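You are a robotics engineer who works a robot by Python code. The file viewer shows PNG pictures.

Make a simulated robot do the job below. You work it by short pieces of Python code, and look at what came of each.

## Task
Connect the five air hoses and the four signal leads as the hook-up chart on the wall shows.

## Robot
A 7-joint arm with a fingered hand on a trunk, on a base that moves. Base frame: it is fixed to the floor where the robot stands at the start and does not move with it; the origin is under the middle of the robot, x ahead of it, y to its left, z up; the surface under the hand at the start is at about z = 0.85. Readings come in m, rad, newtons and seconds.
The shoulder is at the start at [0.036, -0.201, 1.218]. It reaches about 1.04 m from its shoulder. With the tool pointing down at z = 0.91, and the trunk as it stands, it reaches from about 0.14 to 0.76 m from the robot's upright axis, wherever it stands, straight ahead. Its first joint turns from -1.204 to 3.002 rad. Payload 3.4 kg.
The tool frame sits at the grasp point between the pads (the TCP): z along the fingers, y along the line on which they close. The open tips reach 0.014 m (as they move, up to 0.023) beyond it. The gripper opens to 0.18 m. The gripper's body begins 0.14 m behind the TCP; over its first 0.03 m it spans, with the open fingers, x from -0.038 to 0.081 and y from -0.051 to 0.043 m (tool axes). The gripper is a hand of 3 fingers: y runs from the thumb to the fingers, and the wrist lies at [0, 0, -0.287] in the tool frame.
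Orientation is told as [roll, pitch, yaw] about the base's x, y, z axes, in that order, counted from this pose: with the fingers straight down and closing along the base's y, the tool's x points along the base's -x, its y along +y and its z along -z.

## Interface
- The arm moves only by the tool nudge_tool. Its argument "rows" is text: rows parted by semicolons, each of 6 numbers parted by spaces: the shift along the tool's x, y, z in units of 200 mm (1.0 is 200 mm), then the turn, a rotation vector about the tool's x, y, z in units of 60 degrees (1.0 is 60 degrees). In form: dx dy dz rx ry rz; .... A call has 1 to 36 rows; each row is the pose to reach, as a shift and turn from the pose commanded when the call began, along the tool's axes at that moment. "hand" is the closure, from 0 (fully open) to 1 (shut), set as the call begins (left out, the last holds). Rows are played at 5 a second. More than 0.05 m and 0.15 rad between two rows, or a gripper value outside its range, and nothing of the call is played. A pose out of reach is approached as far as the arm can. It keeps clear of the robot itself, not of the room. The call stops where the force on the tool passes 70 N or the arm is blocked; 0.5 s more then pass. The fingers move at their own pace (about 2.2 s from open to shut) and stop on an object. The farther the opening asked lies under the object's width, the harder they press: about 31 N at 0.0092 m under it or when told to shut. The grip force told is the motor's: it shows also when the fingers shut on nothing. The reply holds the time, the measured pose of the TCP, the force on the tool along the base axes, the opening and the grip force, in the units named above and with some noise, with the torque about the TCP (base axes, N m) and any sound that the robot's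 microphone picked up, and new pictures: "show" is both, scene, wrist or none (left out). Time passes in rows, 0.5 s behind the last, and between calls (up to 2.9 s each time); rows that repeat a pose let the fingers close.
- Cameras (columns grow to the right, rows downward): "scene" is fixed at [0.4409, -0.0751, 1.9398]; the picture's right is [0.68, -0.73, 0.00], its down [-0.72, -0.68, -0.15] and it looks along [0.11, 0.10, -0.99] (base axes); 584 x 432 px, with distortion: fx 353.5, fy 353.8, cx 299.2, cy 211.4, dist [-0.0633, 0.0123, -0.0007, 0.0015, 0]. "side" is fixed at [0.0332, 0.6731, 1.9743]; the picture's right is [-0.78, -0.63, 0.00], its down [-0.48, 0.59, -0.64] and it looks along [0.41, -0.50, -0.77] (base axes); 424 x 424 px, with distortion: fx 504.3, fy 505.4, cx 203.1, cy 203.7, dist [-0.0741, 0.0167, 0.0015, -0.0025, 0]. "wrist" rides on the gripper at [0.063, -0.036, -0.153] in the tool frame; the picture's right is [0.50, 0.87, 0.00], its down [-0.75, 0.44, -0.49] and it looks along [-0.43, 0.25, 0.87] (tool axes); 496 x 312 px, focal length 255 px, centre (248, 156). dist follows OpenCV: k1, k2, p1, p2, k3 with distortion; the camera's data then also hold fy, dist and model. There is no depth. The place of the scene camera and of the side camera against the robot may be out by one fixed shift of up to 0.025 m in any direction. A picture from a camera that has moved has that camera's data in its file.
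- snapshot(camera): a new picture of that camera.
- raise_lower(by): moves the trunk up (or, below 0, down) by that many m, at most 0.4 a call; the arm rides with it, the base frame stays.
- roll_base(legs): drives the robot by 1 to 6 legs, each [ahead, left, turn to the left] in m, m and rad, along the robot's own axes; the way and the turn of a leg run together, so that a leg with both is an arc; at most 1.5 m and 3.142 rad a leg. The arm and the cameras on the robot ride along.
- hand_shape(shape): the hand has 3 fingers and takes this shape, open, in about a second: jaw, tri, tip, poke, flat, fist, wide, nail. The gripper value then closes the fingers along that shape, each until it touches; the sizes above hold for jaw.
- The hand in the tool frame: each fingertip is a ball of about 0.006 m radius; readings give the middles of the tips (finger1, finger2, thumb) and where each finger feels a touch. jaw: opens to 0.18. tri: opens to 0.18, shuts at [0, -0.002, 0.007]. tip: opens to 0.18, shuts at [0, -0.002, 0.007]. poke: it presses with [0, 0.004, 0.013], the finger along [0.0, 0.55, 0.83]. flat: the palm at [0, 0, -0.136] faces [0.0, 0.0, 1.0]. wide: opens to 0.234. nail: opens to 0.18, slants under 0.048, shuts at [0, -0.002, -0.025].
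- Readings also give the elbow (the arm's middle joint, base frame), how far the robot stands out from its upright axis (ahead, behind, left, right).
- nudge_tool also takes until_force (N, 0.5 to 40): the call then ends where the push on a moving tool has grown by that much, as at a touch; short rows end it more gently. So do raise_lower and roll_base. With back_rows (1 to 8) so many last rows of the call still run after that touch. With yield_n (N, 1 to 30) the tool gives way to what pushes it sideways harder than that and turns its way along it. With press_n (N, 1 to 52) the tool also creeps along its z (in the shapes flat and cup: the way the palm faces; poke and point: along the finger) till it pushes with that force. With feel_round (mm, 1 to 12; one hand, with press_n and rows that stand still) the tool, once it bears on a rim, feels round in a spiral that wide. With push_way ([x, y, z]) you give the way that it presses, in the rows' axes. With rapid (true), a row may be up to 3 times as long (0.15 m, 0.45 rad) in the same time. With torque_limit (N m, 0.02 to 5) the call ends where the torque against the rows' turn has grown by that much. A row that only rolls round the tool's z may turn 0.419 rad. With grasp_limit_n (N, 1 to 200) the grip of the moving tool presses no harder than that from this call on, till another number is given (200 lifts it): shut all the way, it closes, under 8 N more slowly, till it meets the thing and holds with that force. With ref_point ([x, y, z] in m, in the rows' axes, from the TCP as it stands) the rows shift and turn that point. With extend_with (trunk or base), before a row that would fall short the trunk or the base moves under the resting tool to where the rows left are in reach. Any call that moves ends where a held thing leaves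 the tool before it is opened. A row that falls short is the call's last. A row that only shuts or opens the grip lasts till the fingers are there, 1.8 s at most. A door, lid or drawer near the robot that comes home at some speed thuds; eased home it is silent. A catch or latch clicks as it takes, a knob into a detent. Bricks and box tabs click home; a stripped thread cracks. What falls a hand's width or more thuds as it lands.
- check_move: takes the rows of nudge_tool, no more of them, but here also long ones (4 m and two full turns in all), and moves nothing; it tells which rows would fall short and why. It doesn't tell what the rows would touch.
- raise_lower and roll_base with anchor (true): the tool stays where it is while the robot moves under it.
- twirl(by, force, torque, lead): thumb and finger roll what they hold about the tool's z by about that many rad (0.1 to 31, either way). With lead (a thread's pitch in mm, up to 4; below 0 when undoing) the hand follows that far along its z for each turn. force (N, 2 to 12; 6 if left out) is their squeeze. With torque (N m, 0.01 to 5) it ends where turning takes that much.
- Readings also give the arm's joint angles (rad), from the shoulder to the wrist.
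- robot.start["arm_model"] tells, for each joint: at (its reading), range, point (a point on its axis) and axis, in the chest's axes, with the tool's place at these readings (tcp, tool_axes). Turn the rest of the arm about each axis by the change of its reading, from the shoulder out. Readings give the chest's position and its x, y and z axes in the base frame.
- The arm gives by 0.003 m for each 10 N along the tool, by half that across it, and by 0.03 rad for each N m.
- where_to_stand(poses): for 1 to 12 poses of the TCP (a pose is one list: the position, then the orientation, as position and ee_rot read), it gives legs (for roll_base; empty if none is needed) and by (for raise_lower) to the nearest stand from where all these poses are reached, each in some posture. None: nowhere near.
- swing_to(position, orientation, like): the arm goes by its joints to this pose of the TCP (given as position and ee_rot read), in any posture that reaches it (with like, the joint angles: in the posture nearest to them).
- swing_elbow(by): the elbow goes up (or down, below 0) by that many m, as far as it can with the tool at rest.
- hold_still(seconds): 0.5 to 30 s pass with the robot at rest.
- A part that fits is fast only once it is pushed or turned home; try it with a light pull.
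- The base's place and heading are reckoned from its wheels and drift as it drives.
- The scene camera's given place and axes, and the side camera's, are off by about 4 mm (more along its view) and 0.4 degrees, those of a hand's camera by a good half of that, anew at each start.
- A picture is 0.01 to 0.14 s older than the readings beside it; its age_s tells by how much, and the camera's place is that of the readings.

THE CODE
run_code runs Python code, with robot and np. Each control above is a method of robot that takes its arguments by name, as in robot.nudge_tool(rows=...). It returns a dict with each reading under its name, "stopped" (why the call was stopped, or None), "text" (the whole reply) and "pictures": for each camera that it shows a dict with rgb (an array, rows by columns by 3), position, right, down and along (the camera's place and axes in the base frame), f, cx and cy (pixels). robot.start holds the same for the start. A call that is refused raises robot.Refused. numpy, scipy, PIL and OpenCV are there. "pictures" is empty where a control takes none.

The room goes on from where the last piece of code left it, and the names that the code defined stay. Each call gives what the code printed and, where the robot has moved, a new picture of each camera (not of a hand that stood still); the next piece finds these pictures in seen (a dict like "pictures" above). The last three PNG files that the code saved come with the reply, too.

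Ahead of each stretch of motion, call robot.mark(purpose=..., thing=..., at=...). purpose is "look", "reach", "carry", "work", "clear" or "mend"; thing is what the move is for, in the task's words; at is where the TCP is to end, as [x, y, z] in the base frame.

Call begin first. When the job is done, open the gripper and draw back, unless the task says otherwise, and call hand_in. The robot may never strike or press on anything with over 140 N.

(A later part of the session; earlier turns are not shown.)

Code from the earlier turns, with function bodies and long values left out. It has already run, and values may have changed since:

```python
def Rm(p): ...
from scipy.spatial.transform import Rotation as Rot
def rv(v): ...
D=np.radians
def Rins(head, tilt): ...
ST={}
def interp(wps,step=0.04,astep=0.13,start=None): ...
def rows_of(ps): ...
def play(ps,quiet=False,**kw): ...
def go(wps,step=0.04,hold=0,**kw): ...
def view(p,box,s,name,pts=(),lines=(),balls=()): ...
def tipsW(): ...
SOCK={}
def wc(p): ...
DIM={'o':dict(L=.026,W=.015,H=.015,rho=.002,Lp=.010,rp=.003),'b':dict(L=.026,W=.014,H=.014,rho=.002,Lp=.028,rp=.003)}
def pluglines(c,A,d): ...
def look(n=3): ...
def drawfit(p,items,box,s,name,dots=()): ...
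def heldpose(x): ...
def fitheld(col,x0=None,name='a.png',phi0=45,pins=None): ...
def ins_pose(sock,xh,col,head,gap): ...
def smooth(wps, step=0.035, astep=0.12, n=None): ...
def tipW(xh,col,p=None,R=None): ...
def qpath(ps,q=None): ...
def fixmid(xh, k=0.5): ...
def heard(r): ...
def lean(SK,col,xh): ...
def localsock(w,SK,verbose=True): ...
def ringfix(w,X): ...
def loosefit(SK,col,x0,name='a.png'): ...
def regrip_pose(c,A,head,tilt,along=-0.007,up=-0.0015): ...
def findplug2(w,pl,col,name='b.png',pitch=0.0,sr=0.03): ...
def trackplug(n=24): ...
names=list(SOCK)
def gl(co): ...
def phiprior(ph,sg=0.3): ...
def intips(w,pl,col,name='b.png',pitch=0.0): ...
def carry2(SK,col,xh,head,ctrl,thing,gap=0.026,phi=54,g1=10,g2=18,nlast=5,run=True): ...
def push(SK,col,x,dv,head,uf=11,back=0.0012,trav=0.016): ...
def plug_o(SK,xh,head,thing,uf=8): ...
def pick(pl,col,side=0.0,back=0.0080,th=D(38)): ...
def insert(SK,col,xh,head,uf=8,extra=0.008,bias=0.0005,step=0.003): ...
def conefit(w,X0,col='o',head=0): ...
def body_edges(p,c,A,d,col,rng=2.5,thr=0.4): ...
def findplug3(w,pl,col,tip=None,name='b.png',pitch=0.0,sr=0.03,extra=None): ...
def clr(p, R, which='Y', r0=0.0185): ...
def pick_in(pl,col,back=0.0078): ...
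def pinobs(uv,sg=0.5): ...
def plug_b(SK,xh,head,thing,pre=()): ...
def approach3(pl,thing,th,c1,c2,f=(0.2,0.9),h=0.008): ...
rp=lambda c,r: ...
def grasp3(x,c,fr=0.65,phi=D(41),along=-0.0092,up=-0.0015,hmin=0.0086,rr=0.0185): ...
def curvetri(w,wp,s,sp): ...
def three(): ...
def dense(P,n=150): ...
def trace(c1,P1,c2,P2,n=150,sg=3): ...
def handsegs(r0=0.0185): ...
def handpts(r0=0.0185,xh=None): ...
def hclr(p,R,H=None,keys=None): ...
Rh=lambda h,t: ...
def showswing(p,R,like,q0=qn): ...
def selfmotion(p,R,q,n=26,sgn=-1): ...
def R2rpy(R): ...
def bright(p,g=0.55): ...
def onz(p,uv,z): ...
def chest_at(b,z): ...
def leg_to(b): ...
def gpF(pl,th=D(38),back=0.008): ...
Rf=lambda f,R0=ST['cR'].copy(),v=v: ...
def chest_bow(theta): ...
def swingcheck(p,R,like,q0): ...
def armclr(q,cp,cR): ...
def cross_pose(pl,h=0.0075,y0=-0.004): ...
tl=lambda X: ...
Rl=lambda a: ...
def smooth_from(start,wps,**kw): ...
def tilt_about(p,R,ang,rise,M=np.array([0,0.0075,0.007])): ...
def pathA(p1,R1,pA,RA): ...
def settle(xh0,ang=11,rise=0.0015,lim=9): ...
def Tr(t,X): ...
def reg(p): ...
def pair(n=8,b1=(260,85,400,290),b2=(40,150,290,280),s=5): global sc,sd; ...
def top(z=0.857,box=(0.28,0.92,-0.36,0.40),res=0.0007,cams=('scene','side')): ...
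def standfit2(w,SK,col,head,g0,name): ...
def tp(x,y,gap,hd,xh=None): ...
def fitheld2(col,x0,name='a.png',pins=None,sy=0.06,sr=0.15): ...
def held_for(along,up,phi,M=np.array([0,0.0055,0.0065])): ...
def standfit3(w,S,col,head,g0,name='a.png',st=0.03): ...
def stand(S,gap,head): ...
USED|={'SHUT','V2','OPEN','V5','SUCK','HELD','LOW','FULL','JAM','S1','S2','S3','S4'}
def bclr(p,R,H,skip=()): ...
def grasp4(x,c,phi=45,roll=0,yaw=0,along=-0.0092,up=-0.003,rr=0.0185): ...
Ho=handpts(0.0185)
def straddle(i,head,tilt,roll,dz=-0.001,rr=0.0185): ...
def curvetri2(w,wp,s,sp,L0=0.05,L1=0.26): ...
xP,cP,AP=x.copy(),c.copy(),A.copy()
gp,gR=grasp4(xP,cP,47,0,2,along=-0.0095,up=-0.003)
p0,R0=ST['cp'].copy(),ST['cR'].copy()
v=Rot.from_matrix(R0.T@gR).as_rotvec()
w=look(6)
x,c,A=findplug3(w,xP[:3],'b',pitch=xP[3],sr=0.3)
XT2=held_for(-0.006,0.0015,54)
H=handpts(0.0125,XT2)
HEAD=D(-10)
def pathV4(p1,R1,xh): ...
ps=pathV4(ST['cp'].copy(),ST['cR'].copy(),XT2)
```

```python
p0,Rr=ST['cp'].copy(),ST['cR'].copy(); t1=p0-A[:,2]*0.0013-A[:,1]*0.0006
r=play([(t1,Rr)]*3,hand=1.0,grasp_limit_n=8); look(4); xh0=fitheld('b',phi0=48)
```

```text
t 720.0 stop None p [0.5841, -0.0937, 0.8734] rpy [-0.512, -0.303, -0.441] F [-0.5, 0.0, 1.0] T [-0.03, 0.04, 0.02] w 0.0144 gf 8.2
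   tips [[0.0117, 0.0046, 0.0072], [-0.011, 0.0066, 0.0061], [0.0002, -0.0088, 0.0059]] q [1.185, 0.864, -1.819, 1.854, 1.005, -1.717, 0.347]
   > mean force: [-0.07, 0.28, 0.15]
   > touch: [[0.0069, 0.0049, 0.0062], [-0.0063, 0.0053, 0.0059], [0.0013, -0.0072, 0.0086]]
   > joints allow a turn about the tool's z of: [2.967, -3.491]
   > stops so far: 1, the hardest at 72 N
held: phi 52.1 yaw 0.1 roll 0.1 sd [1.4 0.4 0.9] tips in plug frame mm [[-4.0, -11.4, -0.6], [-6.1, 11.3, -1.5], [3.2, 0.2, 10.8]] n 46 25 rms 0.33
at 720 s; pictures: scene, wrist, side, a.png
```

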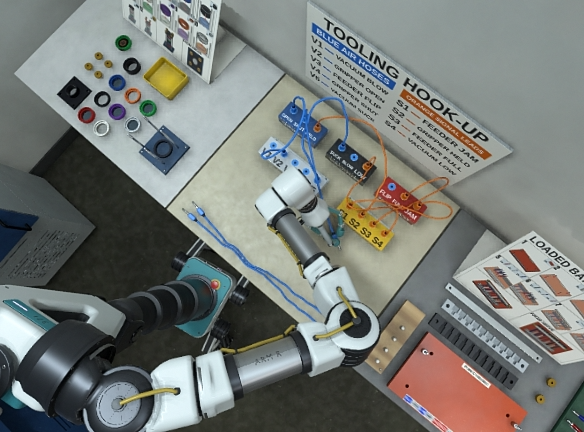

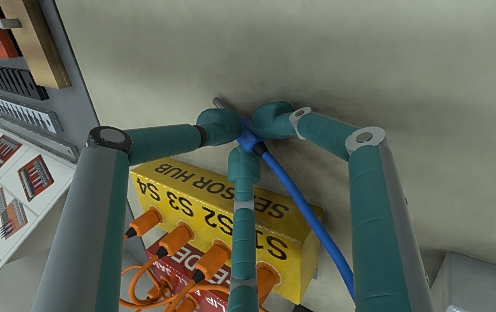

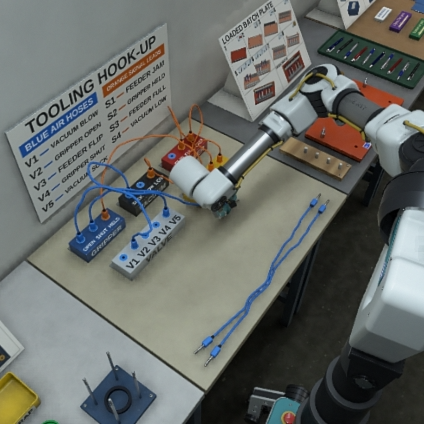

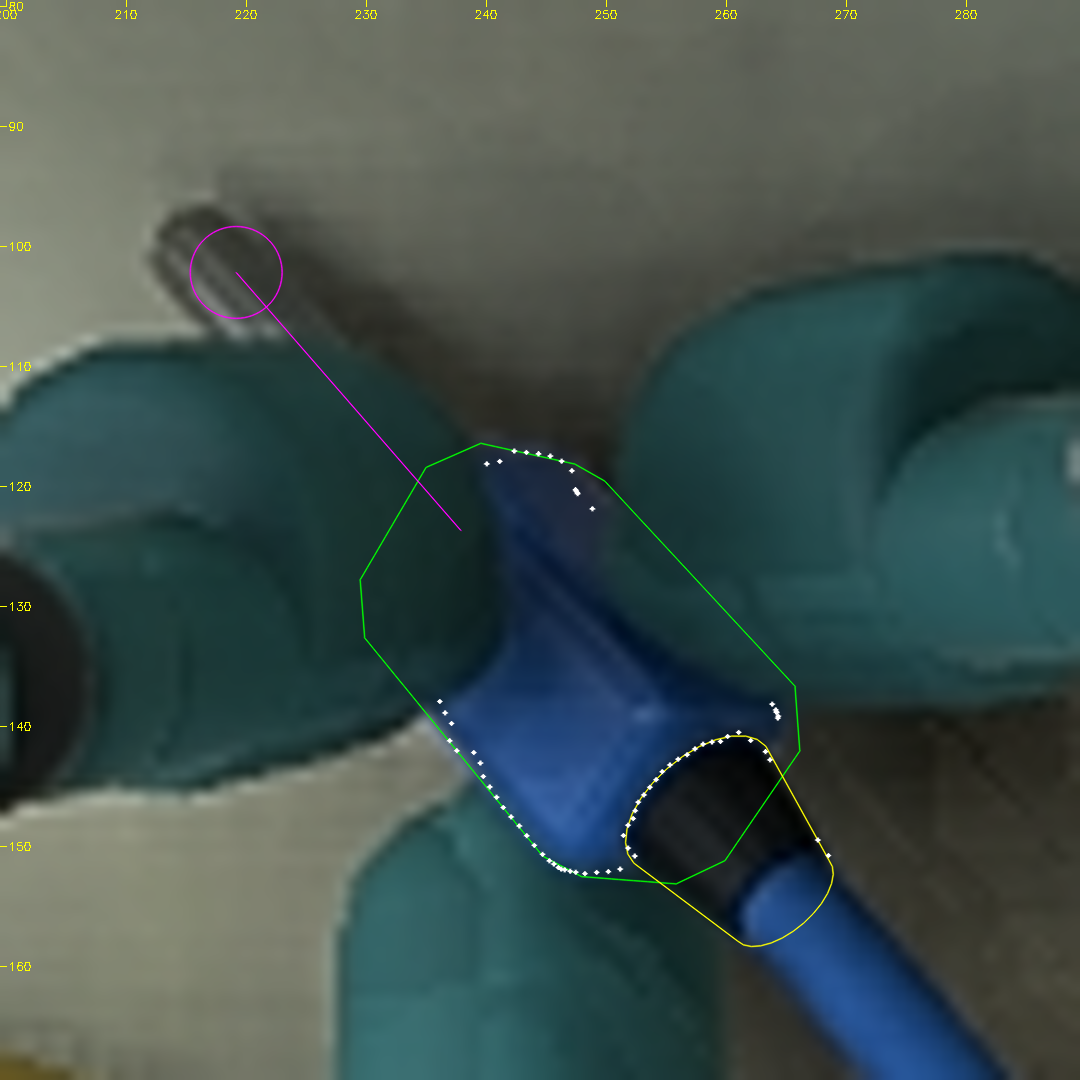

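```python
xa=xh0.copy(); xa[3]=D(54); xa[4:]=0
ps=pathV4(ST['cp'].copy(),ST['cR'].copy(),xa)
robot.mark(purpose='carry',thing='air hose 3, free plug to V4',at=ps[-1][0].tolist())
t=robot.check_move(rows=rows_of(ps))['text']; print(t[:30])
if t.startswith('every row'):
    r=play(ps+[ps[-1]],grasp_limit_n=11); w=look(6); xh2=fitheld2('b',xa,name='a.png'); c,A=heldpose(xh2)
    view(w,(130,20,370,220),5,'b.png',pts=[SOCK[n] for n in names if np.dot(SOCK[n]-w['position'],w['along'])>0.08],lines=pluglines(ST['p']+ST['R']@c,ST['R']@A,DIM['b']))
```

```text
every row is in reach
fingerti
t 723.7 stop None p [0.6663, 0.1093, 0.9537] rpy [0.625, -0.001, -1.739] F [0.7, 0.4, 0.4] T [-0.01, -0.02, -0.02] w 0.013 gf 10.9
   tips [[0.0095, 0.0041, 0.0062], [-0.011, 0.0048, 0.0064], [-0.0003, -0.006, 0.0051]] q [1.035, 0.805, -1.585, 2.065, 0.428, -1.532, 1.799]
   > touch: [[0.007, 0.0036, 0.0072], [-0.0066, 0.0045, 0.0065], [0.0, -0.0026, 0.007]]
   > joints allow a turn about the tool's z of: [2.618, -5.236]
   > stops so far: 1, the hardest at 72 N
held: phi 61.6 yaw 0.5 roll 2.4 sd [1.4 0.6 3.3] tips [[-6.1, -10.2, 2.3], [-6.0, 10.3, 0.7], [-2.1, -0.0, 11.3]] n 48 44 rms 0.38
at 724 s; pictures: scene, wrist, side, a.png, b.png
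```

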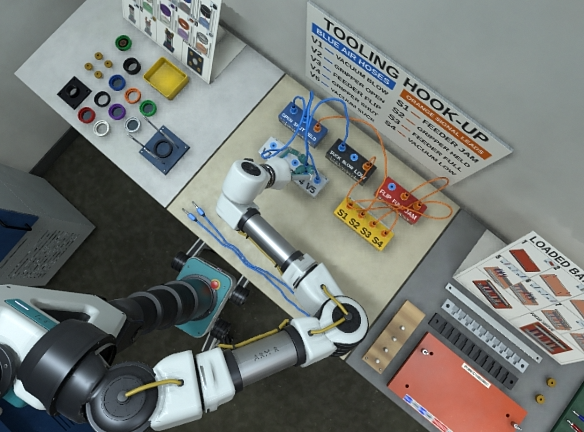

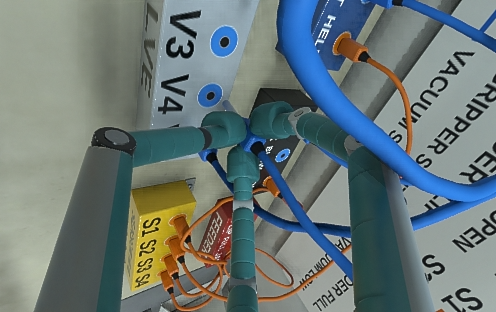

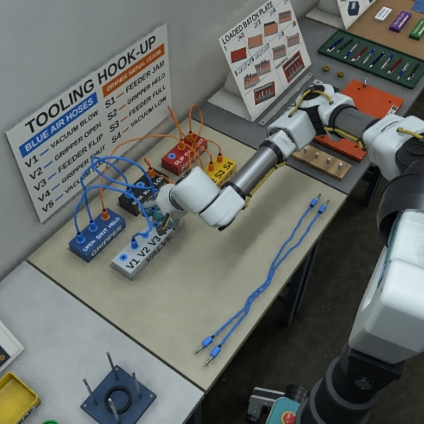

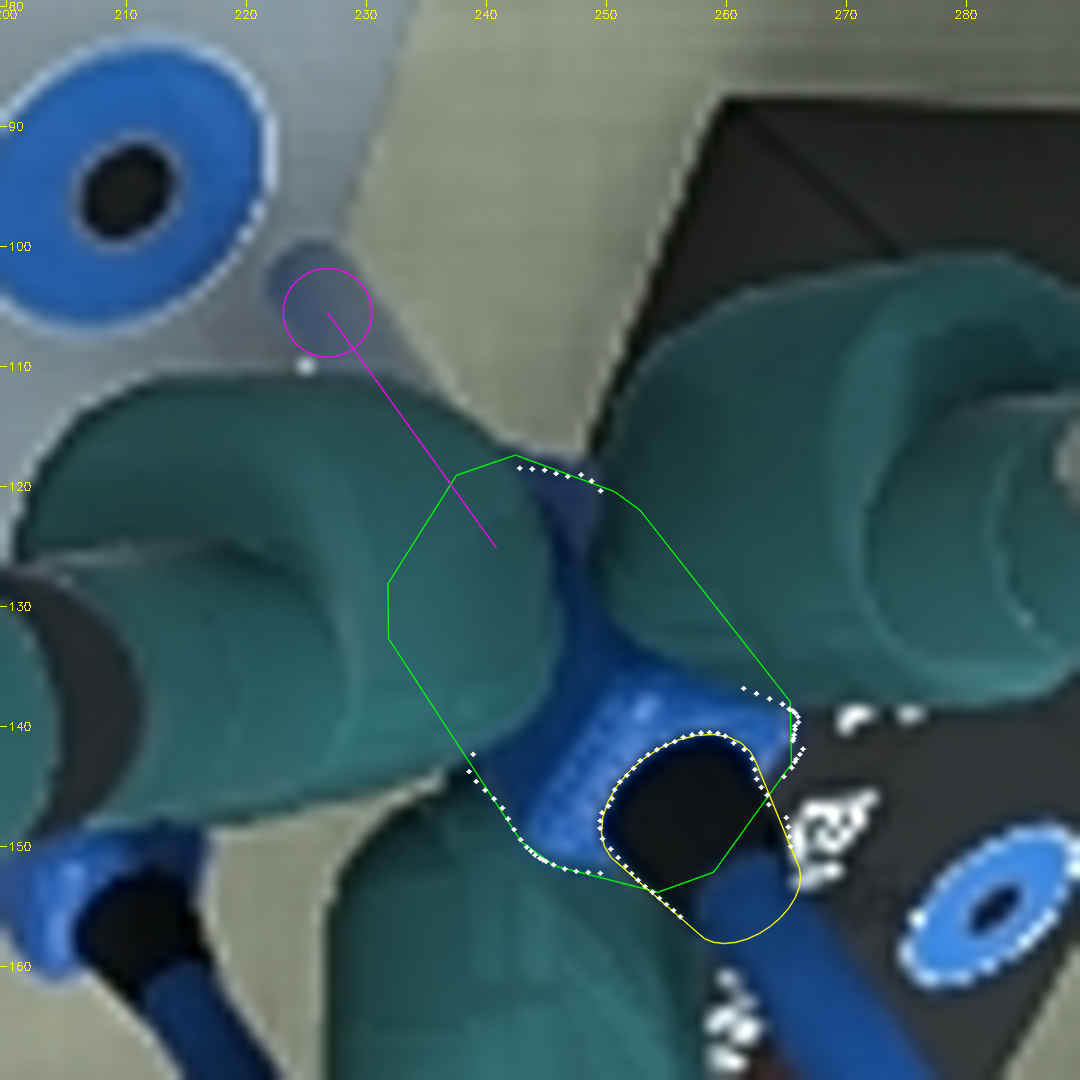

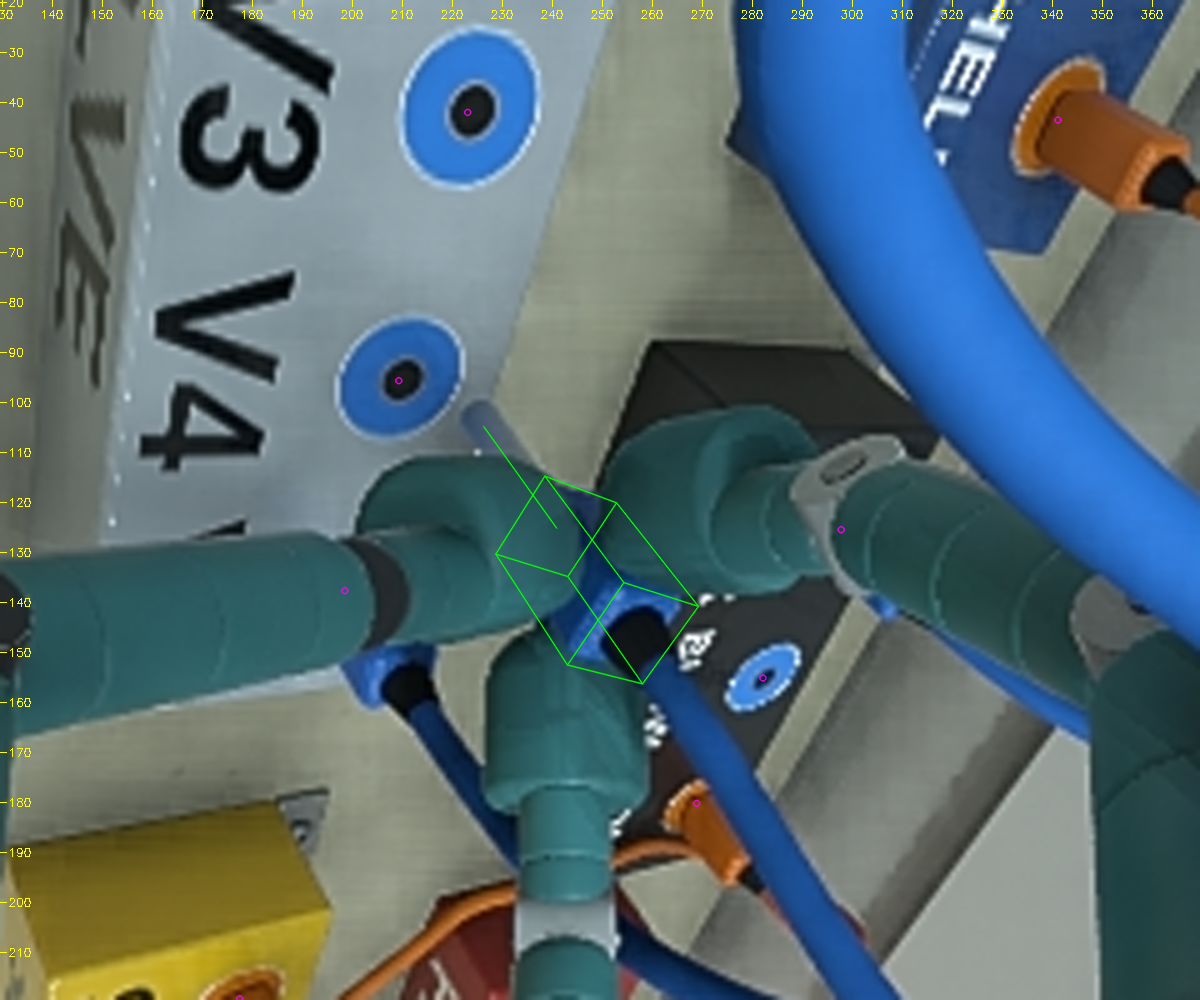

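```python
xx=fixmid(fitheld2('b',xh2,pins=pinobs(np.array([225.7,103.3]),0.12),sy=0.03,sr=0.03)); xx[5]=0
S=localsock(w,'V4'); ST['S']=S; print('tip-S',((tipW(xx,'b')-S)*1e3).round(1))
robot.mark(purpose='work',thing='air hose 3: push plug into V4',at=ins_pose(S,xx,'b',HEAD,-0.030)[0].tolist())
r=go([ins_pose(S,xx,'b',HEAD,0.005)+(0.007,),ins_pose(S,xx,'b',HEAD,-0.011)+(0.004,)],until_force=6)
x,dv=lean('V4','b',xx)
```

```text
held: phi 59.5 yaw -1.0 roll 0.7 sd [0.2 0.2 1.6] tips [[-6.1, -10.1, 1.9], [-6.6, 10.3, 1.0], [-2.1, -0.1, 11.1]] n 46 43 rms 0.48
tip-S [ 6.9  2.8 13.9]
t 725.6 stop None p [0.6622, 0.1069, 0.9295] rpy [0.534, -0.012, -1.75] F [-0.2, 0.2, 2.8] T [-0.03, -0.03, 0.01] w 0.013 gf 11.5
   tips [[0.0101, 0.0051, 0.0057], [-0.011, 0.0048, 0.0064], [0.0001, -0.0046, 0.0047]] q [1.025, 0.794, -1.559, 2.011, 0.524, -1.499, 1.758]
   > touch: [[0.0066, 0.0046, 0.0076], [-0.008, 0.0052, 0.0059], [-0.0003, -0.0018, 0.0062]]
   > joints allow a turn about the tool's z of: [2.618, -5.236]
   > stops so far: 1, the hardest at 72 N
  ring V3 [0.6 0.7 0.1] 11.46 30
held: phi 60.3 yaw -0.5 roll 0.2 sd [1.3 0.7 0.9] tips in plug frame mm [[-5.8, -10.5, 0.8], [-5.2, 10.6, 0.6], [-2.0, -0.4, 9.7]] n 53 41 rms 0.79
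rear-S [-1.5 -0.  47.1] axis [ 0.016 -0.009 -1.   ] tip-S [-0.6 -0.5 -8.9]
at 726 s; pictures: scene, wrist, side, a.png
```

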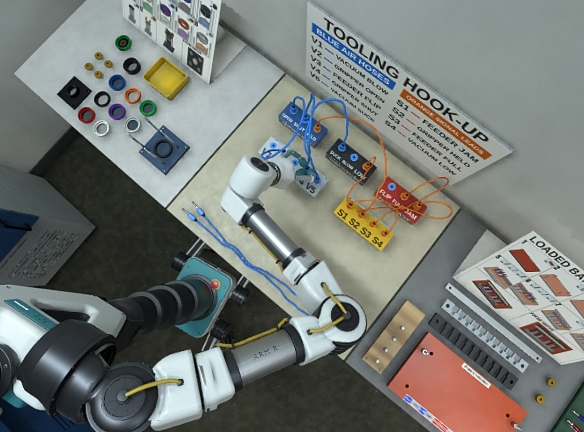

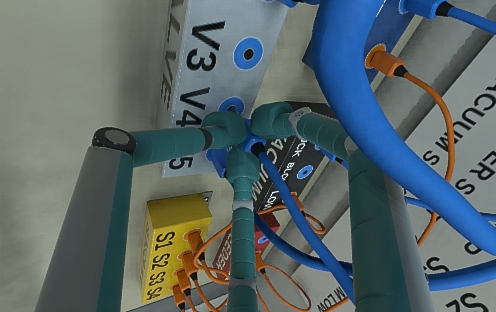

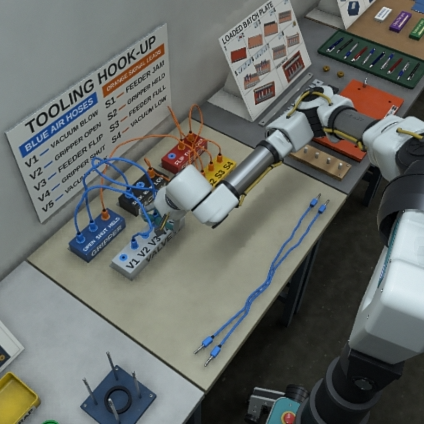

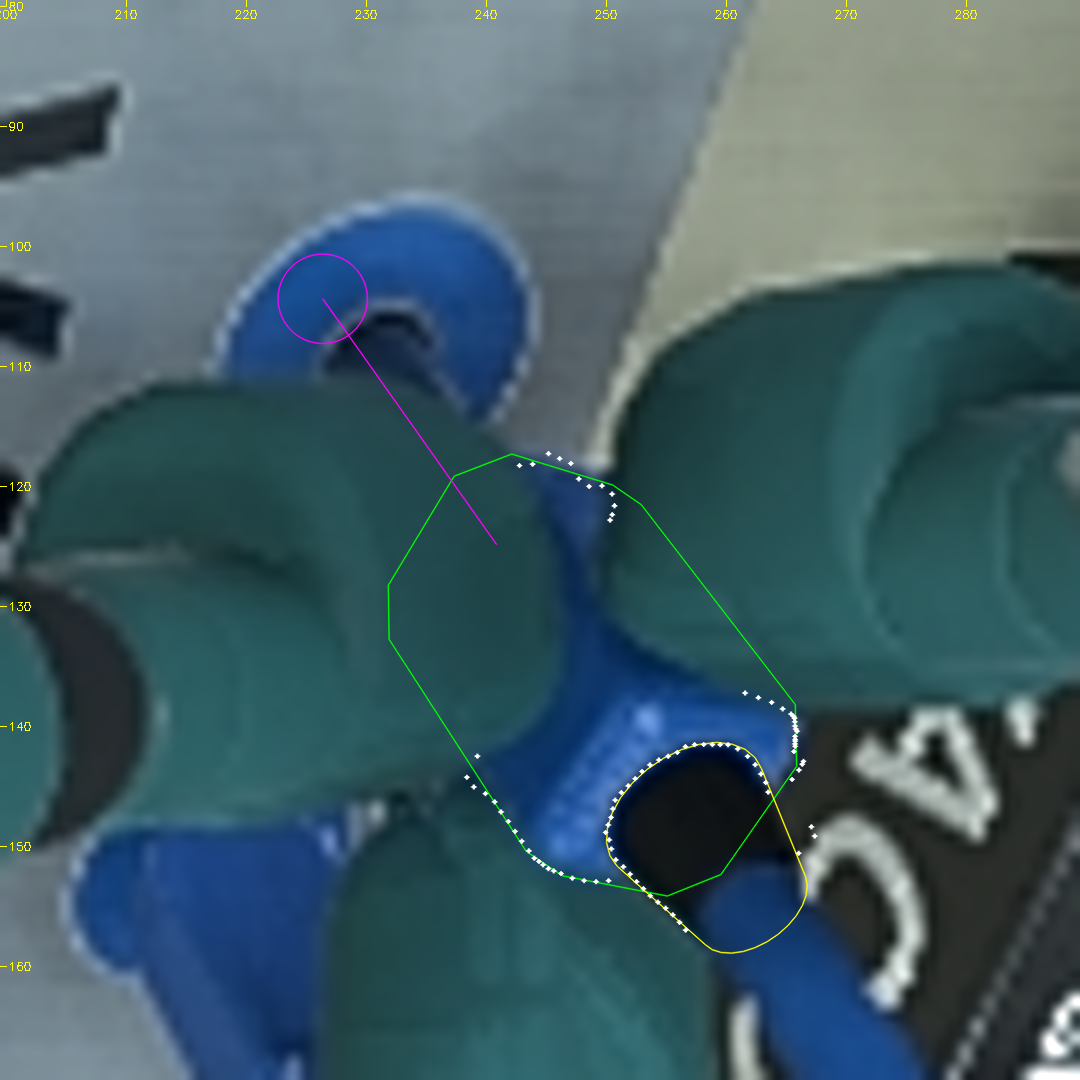

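```python
p0,Rr=ST['cp'].copy(),ST['cR'].copy(); hd=np.array([np.cos(HEAD),np.sin(HEAD),0])
r=go([(p0+hd*0.0003-[0,0,0.008],Rr,0.004),(p0-hd*0.0003-[0,0,0.018],Rr,0.0035)],until_force=12,grasp_limit_n=17); print(heard(r))
x,dv=lean('V4','b',x)
```

```text
t 727.4 stop None p [0.6612, 0.108, 0.9171] rpy [0.54, -0.012, -1.752] F [-4.2, 1.1, 13.7] T [0.0, -0.09, -0.04] w 0.012 gf 16.8
   tips [[0.0095, 0.0036, 0.0056], [-0.011, 0.0031, 0.0054], [0.0, -0.0014, 0.0032]] q [1.016, 0.784, -1.587, 1.983, 0.501, -1.471, 1.773]
   > touch: [[0.0059, 0.0043, 0.0064], [-0.0071, 0.0038, 0.0057], [-0.0005, 0.0005, 0.0053]]
   > joints allow a turn about the tool's z of: [2.618, -5.236]
   > stops so far: 1, the hardest at 72 N
[]
  ring V3 [0.6 0.7 0.2] 11.45 34
held: phi 56.5 yaw -0.1 roll 0.0 sd [0.9 0.5 0.8] tips in plug frame mm [[-2.0, -10.3, 4.3], [-1.9, 10.2, 4.8], [-1.2, -0.8, 9.8]] n 42 40 rms 0.25
rear-S [-0.7  0.9 38. ] axis [-0.046 -0.006 -0.999] tip-S [ -3.3   0.5 -18. ]
at 727 s; pictures: scene, wrist, side, a.png
```

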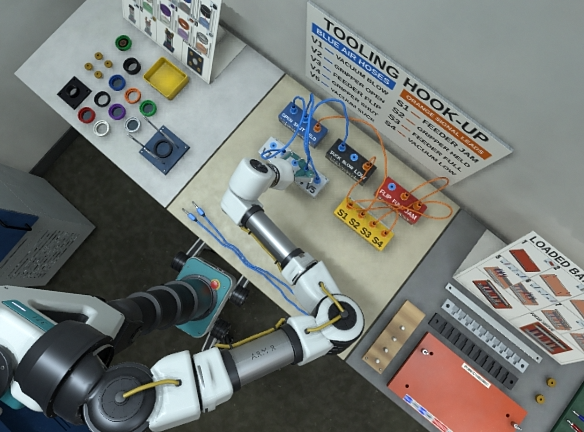

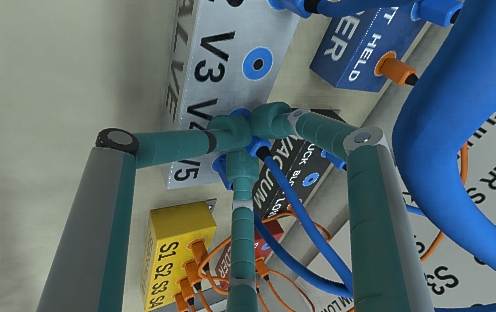

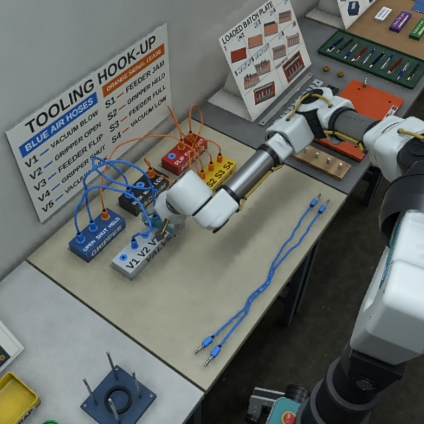

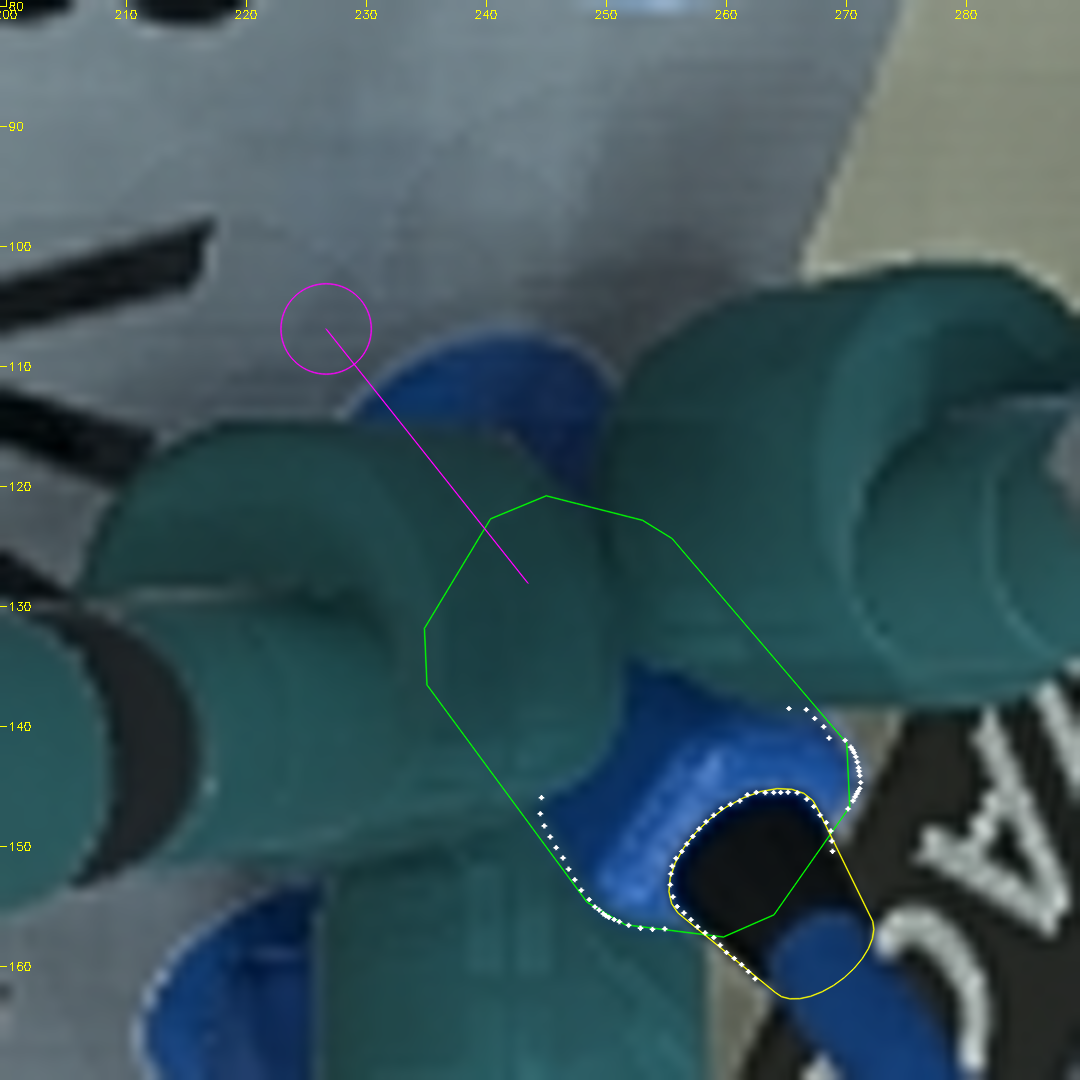

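```python
S4_=localsock(wc(ST['W']),'V4',False); ST['cp']=p0-hd*0.0003-[0,0,0.0195]; ST['cR']=Rr.copy()
XS=held_for(-0.0245,0.002,59,M=np.array([0,0.0043,0.007])); p,R=ins_pose(S4_,XS,'b',HEAD,-0.018); print(((p-ST['p'])*1e3).round(1))
robot.mark(purpose='work',thing='air hose 3: press plug home in V4 by its shoulders',at=(p-[0,0,0.016]).tolist())
pc=ST['cp'].copy()
r=play([(pc+[0,0,0.005],Rr),(pc+[0,0,0.009],Rr)]+interp([(p,R)],0.008,0.05,start=(pc+[0,0,0.009],Rr))+[(p,R)],hand=0.89,grasp_limit_n=10)
w=look(6); S4_=localsock(w,'V4'); o=ringfix(w,S4_); print(o and ((o[0]-S4_)*1e3,o[1])); xs,c,A=standfit3(w,S4_,'b',HEAD,0.012,st=0.02)
```

```text
[ 1.5 -1.3 23.8]
t 729.2 stop None p [0.6638, 0.1071, 0.9413] rpy [0.537, -0.006, -1.747] F [-0.3, 0.5, -0.5] T [-0.01, -0.01, 0.0] w 0.02 gf 0.0
   tips [[0.0142, 0.0078, 0.0076], [-0.014, 0.0074, 0.0073], [0.0002, -0.015, 0.0069]] q [1.037, 0.805, -1.555, 2.033, 0.532, -1.506, 1.761]
   > joints allow a turn about the tool's z of: [2.618, -5.236]
   > stops so far: 1, the hardest at 72 N
  ring V3 [0.3 2.  0.1] 11.41 31
(array([-0.146401 ,  0.2728074,  0.       ]), 26)
gap mm 8.1 head/tilt [-13.3   2.9   2.9] rms 0.69 tips [[-27.8, -15.7, 1.9], [-29.1, 12.5, 0.9], [-16.3, -0.2, 20.4]]
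at 729 s; pictures: scene, wrist, side, a.png
```

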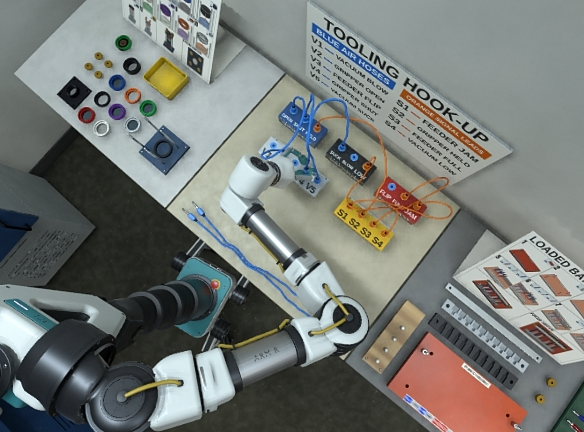

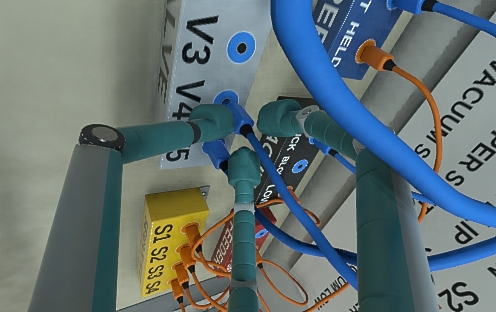

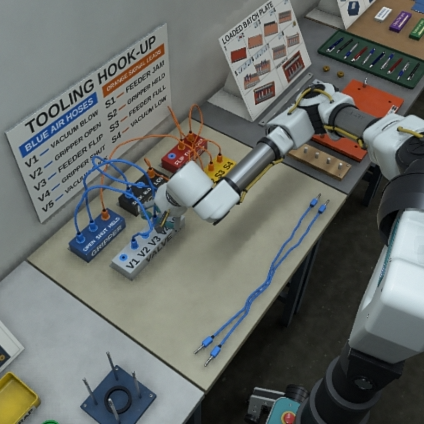

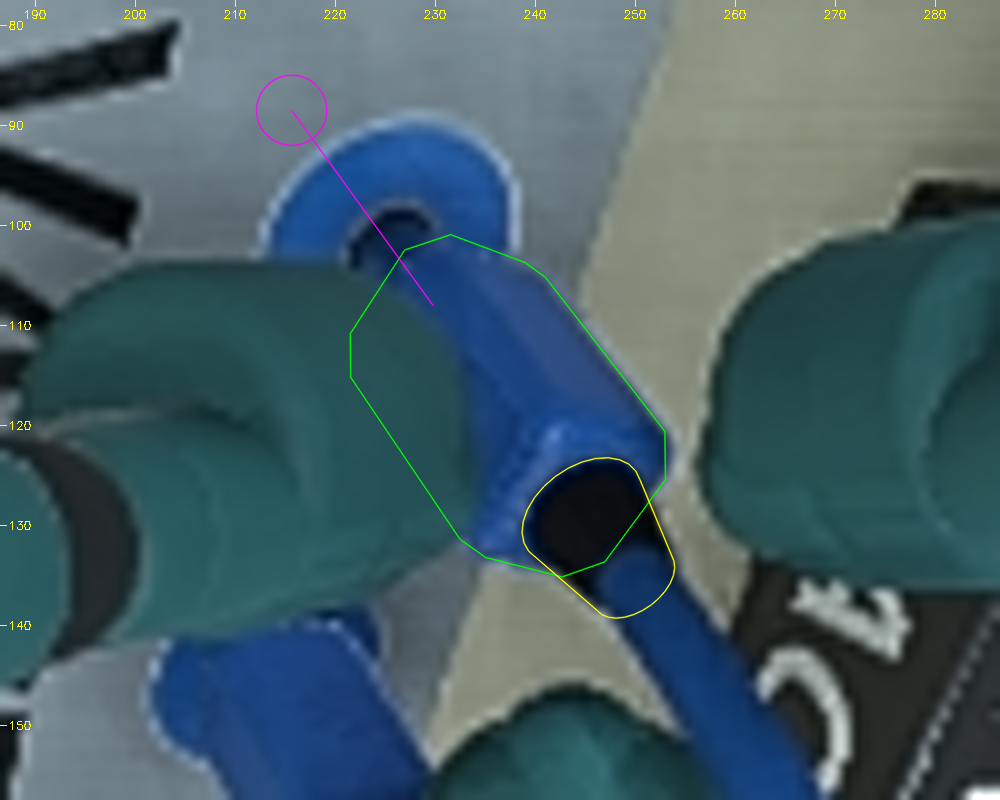

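```python
p0,Rr=ST['cp'].copy(),ST['cR'].copy(); p1=p0+hd*0.001-Rr[:,0]*0.0007
r=play([(p1,Rr)]*2,hand=0.968,grasp_limit_n=10,quiet=True)
r=go([(p1-[0,0,0.005],Rr,0.005),(p1-hd*0.003-[0,0,0.018],Rr,0.0035)],until_force=22); print(heard(r)); pc=ST['cp'].copy()
w=look(6); S4_=localsock(w,'V4'); o=ringfix(w,S4_); S4_=o[0] if o and o[1]>20 else S4_
q=dict(w); q['rgb']=np.clip(w['rgb'].astype(float)*1.7,0,255).astype(np.uint8); drawfit(q,[stand(S4_,0.0,HEAD)+(DIM['b'],)],(205,85,275,155),14,'a.png')
```

```text
t 732.0 stop None p [0.6618, 0.1054, 0.9293] rpy [0.547, -0.003, -1.748] F [2.1, 1.6, 10.0] T [0.02, -0.12, -0.01] w 0.0075 gf 6.3
   tips [[0.0083, 0.0084, 0.0079], [-0.0092, 0.0066, 0.0066], [-0.0004, -0.0074, 0.0061]] q [1.011, 0.801, -1.562, 2.014, 0.496, -1.485, 1.77]
   > touch: [[0.007, 0.0086, 0.0121], [-0.0055, 0.0074, 0.0123], [0.0001, -0.0031, 0.0086]]
   > joints allow a turn about the tool's z of: [2.618, -5.236]
   > stops so far: 1, the hardest at 72 N
[]
  ring V3 [ 1.  -0.1  0.3] 11.47 38
at 732 s; pictures: scene, wrist, side, a.png
```

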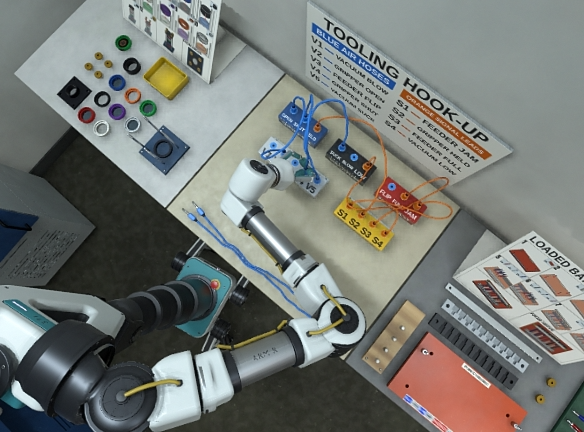

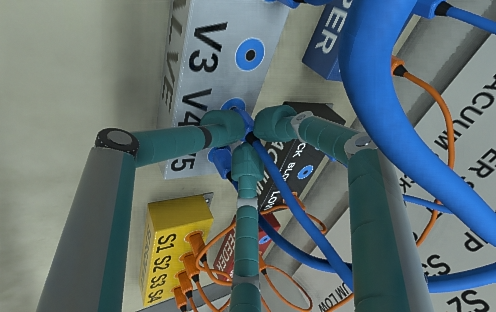

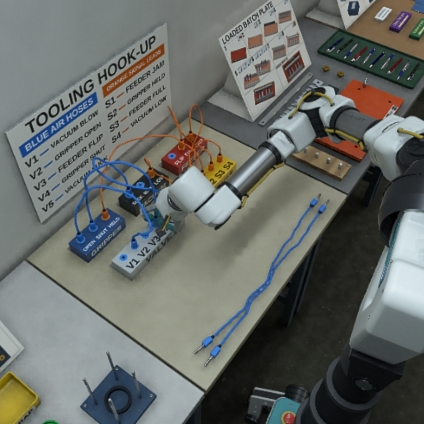

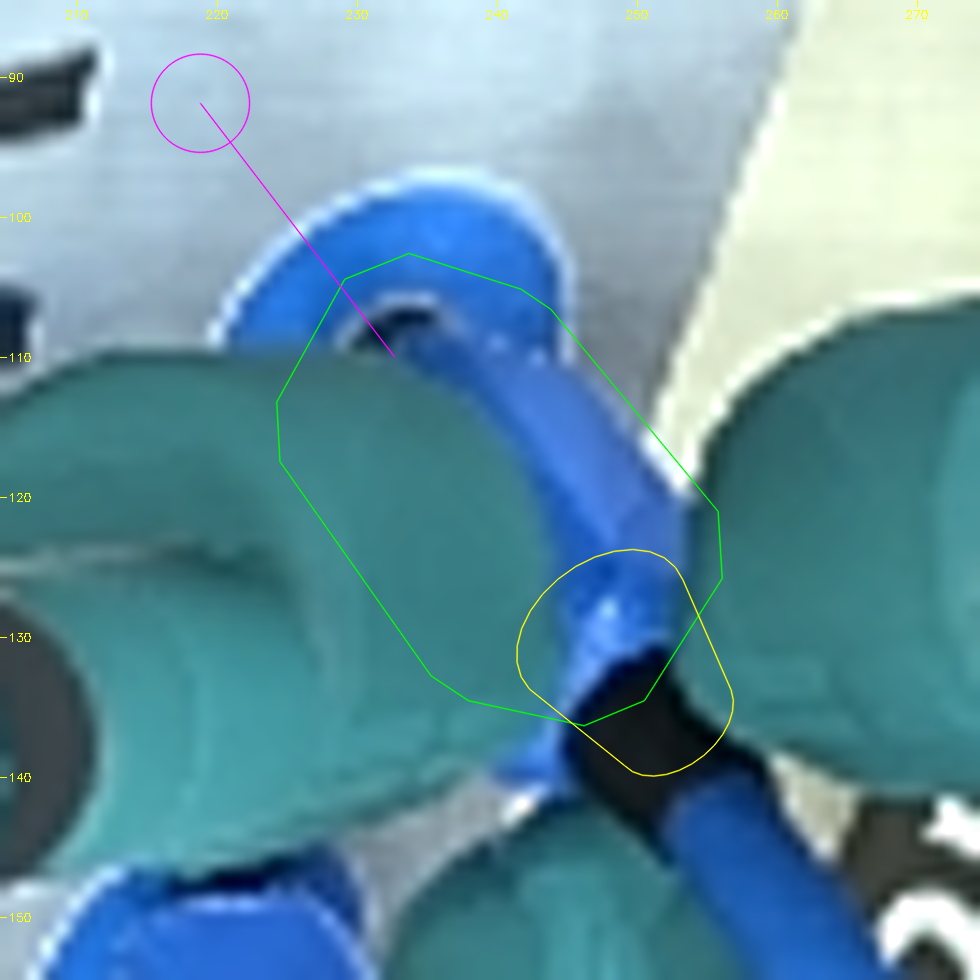

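```python
p0,Rr=ST['cp'].copy(),ST['cR'].copy()
r=go([(p0+[0.0005,0.0005,-0.0055],Rr,0.003)],until_force=12); print(heard(r))
r=go([(p0-hd*0.002+[0,0.0007,-0.015],Rr,0.0032)],until_force=11); print(heard(r)); pc=ST['cp'].copy()
w=look(6); S4_=localsock(w,'V4'); o=ringfix(w,S4_); S4_=o[0] if o and o[1]>20 else S4_
q=dict(w); q['rgb']=np.clip(w['rgb'].astype(float)*1.7,0,255).astype(np.uint8); drawfit(q,[stand(S4_,0.0,HEAD)+(DIM['b'],)],(205,85,275,155),14,'a.png')
```

```text
t 733.1 stop None p [0.6605, 0.106, 0.9217] rpy [0.543, -0.004, -1.752] F [0.3, 0.0, 9.6] T [0.0, -0.09, 0.03] w 0.0076 gf 8.0
   tips [[0.0089, 0.0082, 0.008], [-0.0092, 0.0066, 0.0066], [0.0005, -0.0064, 0.0062]] q [1.004, 0.796, -1.564, 2.002, 0.49, -1.477, 1.77]
   > touch: [[0.0066, 0.0083, 0.012], [-0.0056, 0.008, 0.0122], [-0.0001, -0.0021, 0.0083]]
   > joints allow a turn about the tool's z of: [2.618, -5.236]
   > heard: snap
   > stops so far: 1, the hardest at 72 N
['heard: snap']
t 734.8 stop stopped in row 4: the force on the tool changed by as much as was asked; the commanded pose now lies on the row's line, as far along as the tool got p [0.6627, 0.1063, 0.9218] rpy [0.547, -0.001, -1.752] F [1.3, -0.3, 6.0] T [0.0, -0.03, -0.03] w 0.0092 gf 8.3
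   tips [[0.0089, 0.0082, 0.008], [-0.0092, 0.0066, 0.0066], [-0.0004, -0.0052, 0.0042]] q [0.997, 0.794, -1.559, 2.0, 0.482, -1.478, 1.77]
   > touch: [[0.0068, 0.008, 0.012], [-0.0061, 0.0076, 0.0119], [-0.0001, -0.0028, 0.0064]]
   > joints allow a turn about the tool's z of: [2.618, -5.236]
   > stops so far: 1, the hardest at 72 N
   > stopped in row 4: the force on the tool changed by as much as was asked; the commanded pose now lies on the row's line, as far along as the tool got
[]
at 735 s; pictures: scene, wrist, side, a.png
```

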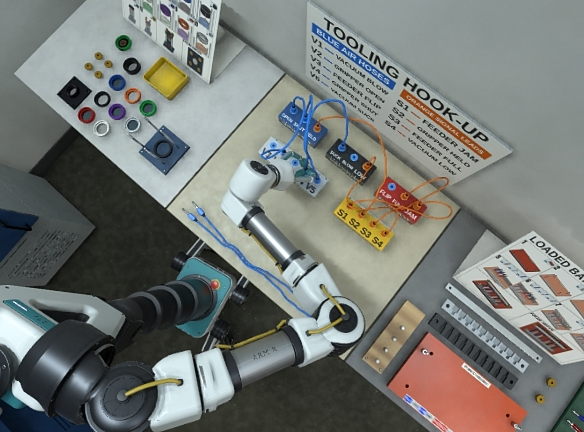

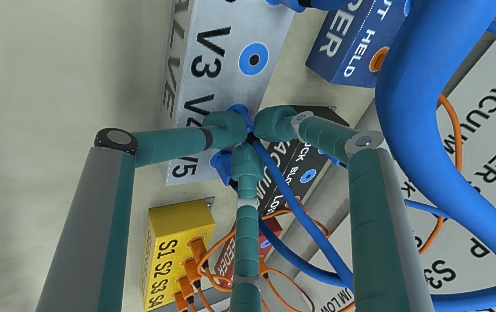

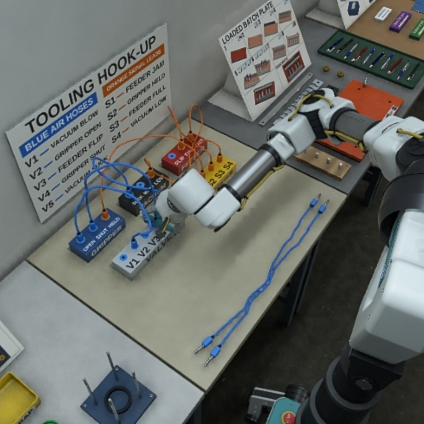

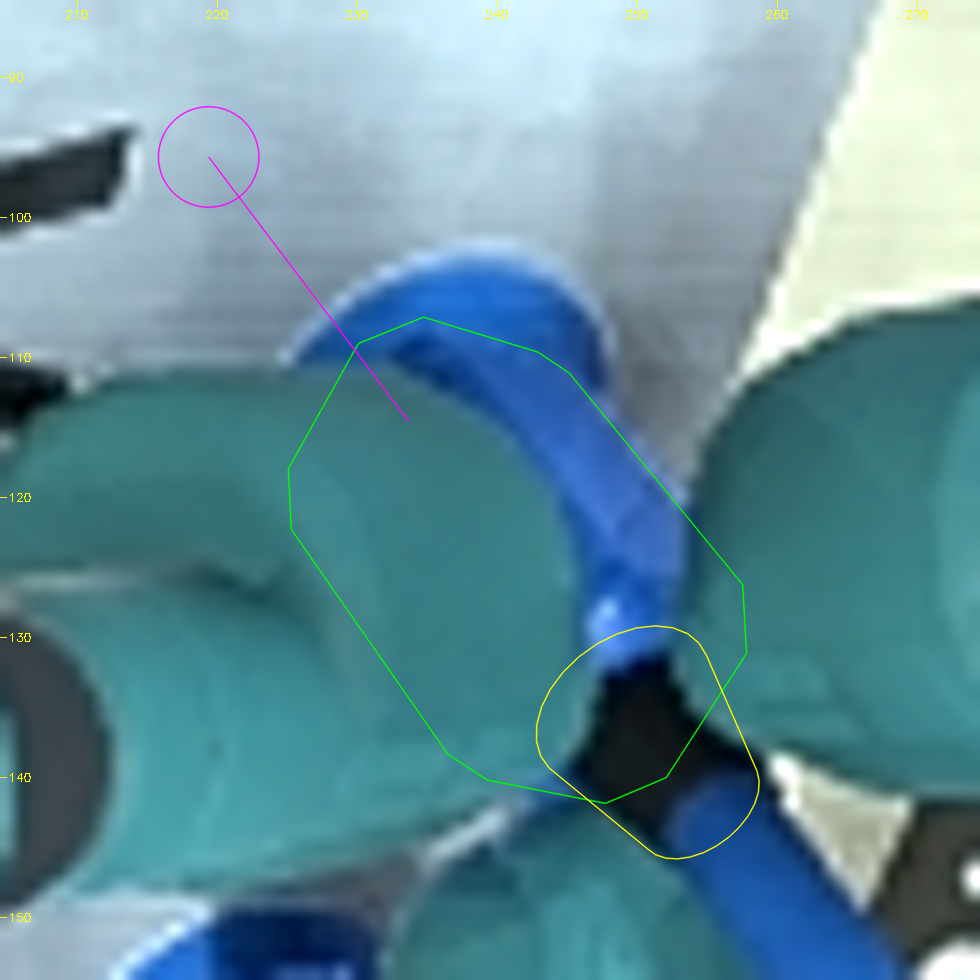

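```python
USED.add('V4'); p0,Rr=ST['cp'].copy(),ST['cR'].copy()
robot.mark(purpose='clear',thing='air hose 3 in V4',at=[0.585,0.115,0.945])
r=play([(p0+[0,0,0.005],Rr),(p0+[0,0,0.008],Rr),(p0-hd*0.005+[0,0,0.011],Rr)],hand=0.885,grasp_limit_n=12)
p1=ST['cp'].copy(); R2=Rins(D(8),D(34))
ps=smooth([(p1-hd*0.035+[0,0,0.008],Rr),(np.array([0.595,0.108,0.945]),R2)],step=0.02)
r=play(ps,until_force=4); w=look(16); view(w,(0,0,496,312),3,'c.png'); pair(b1=(240,80,400,260),b2=(50,110,250,280),s=5)
```

```text
t 736.1 stop None p [0.6567, 0.1077, 0.9299] rpy [0.542, -0.001, -1.752] F [-0.4, -0.4, 0.0] T [-0.01, 0.05, -0.01] w 0.0182 gf 0.0
   tips [[0.015, 0.0081, 0.008], [-0.0137, 0.0092, 0.0082], [-0.0001, -0.0167, 0.0077]] q [1.0, 0.799, -1.55, 2.032, 0.494, -1.504, 1.772]
   > joints allow a turn about the tool's z of: [2.618, -5.236]
   > stops so far: 1, the hardest at 72 N
t 739.1 stop None p [0.5953, 0.1087, 0.9436] rpy [0.584, 0.002, -1.43] F [0.7, 0.3, -0.5] T [0.0, -0.01, 0.03] w 0.0193 gf 0.0
   tips [[0.015, 0.0081, 0.008], [-0.0137, 0.0092, 0.0082], [0.0, -0.017, 0.0075]] q [0.955, 0.967, -1.628, 2.264, 0.333, -1.368, 1.611]
   > joints allow a turn about the tool's z of: [2.793, -5.061]
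   > stops so far: 1, the hardest at 72 N
at 739 s; pictures: scene, wrist, side, c.png, a.png, b.png
```

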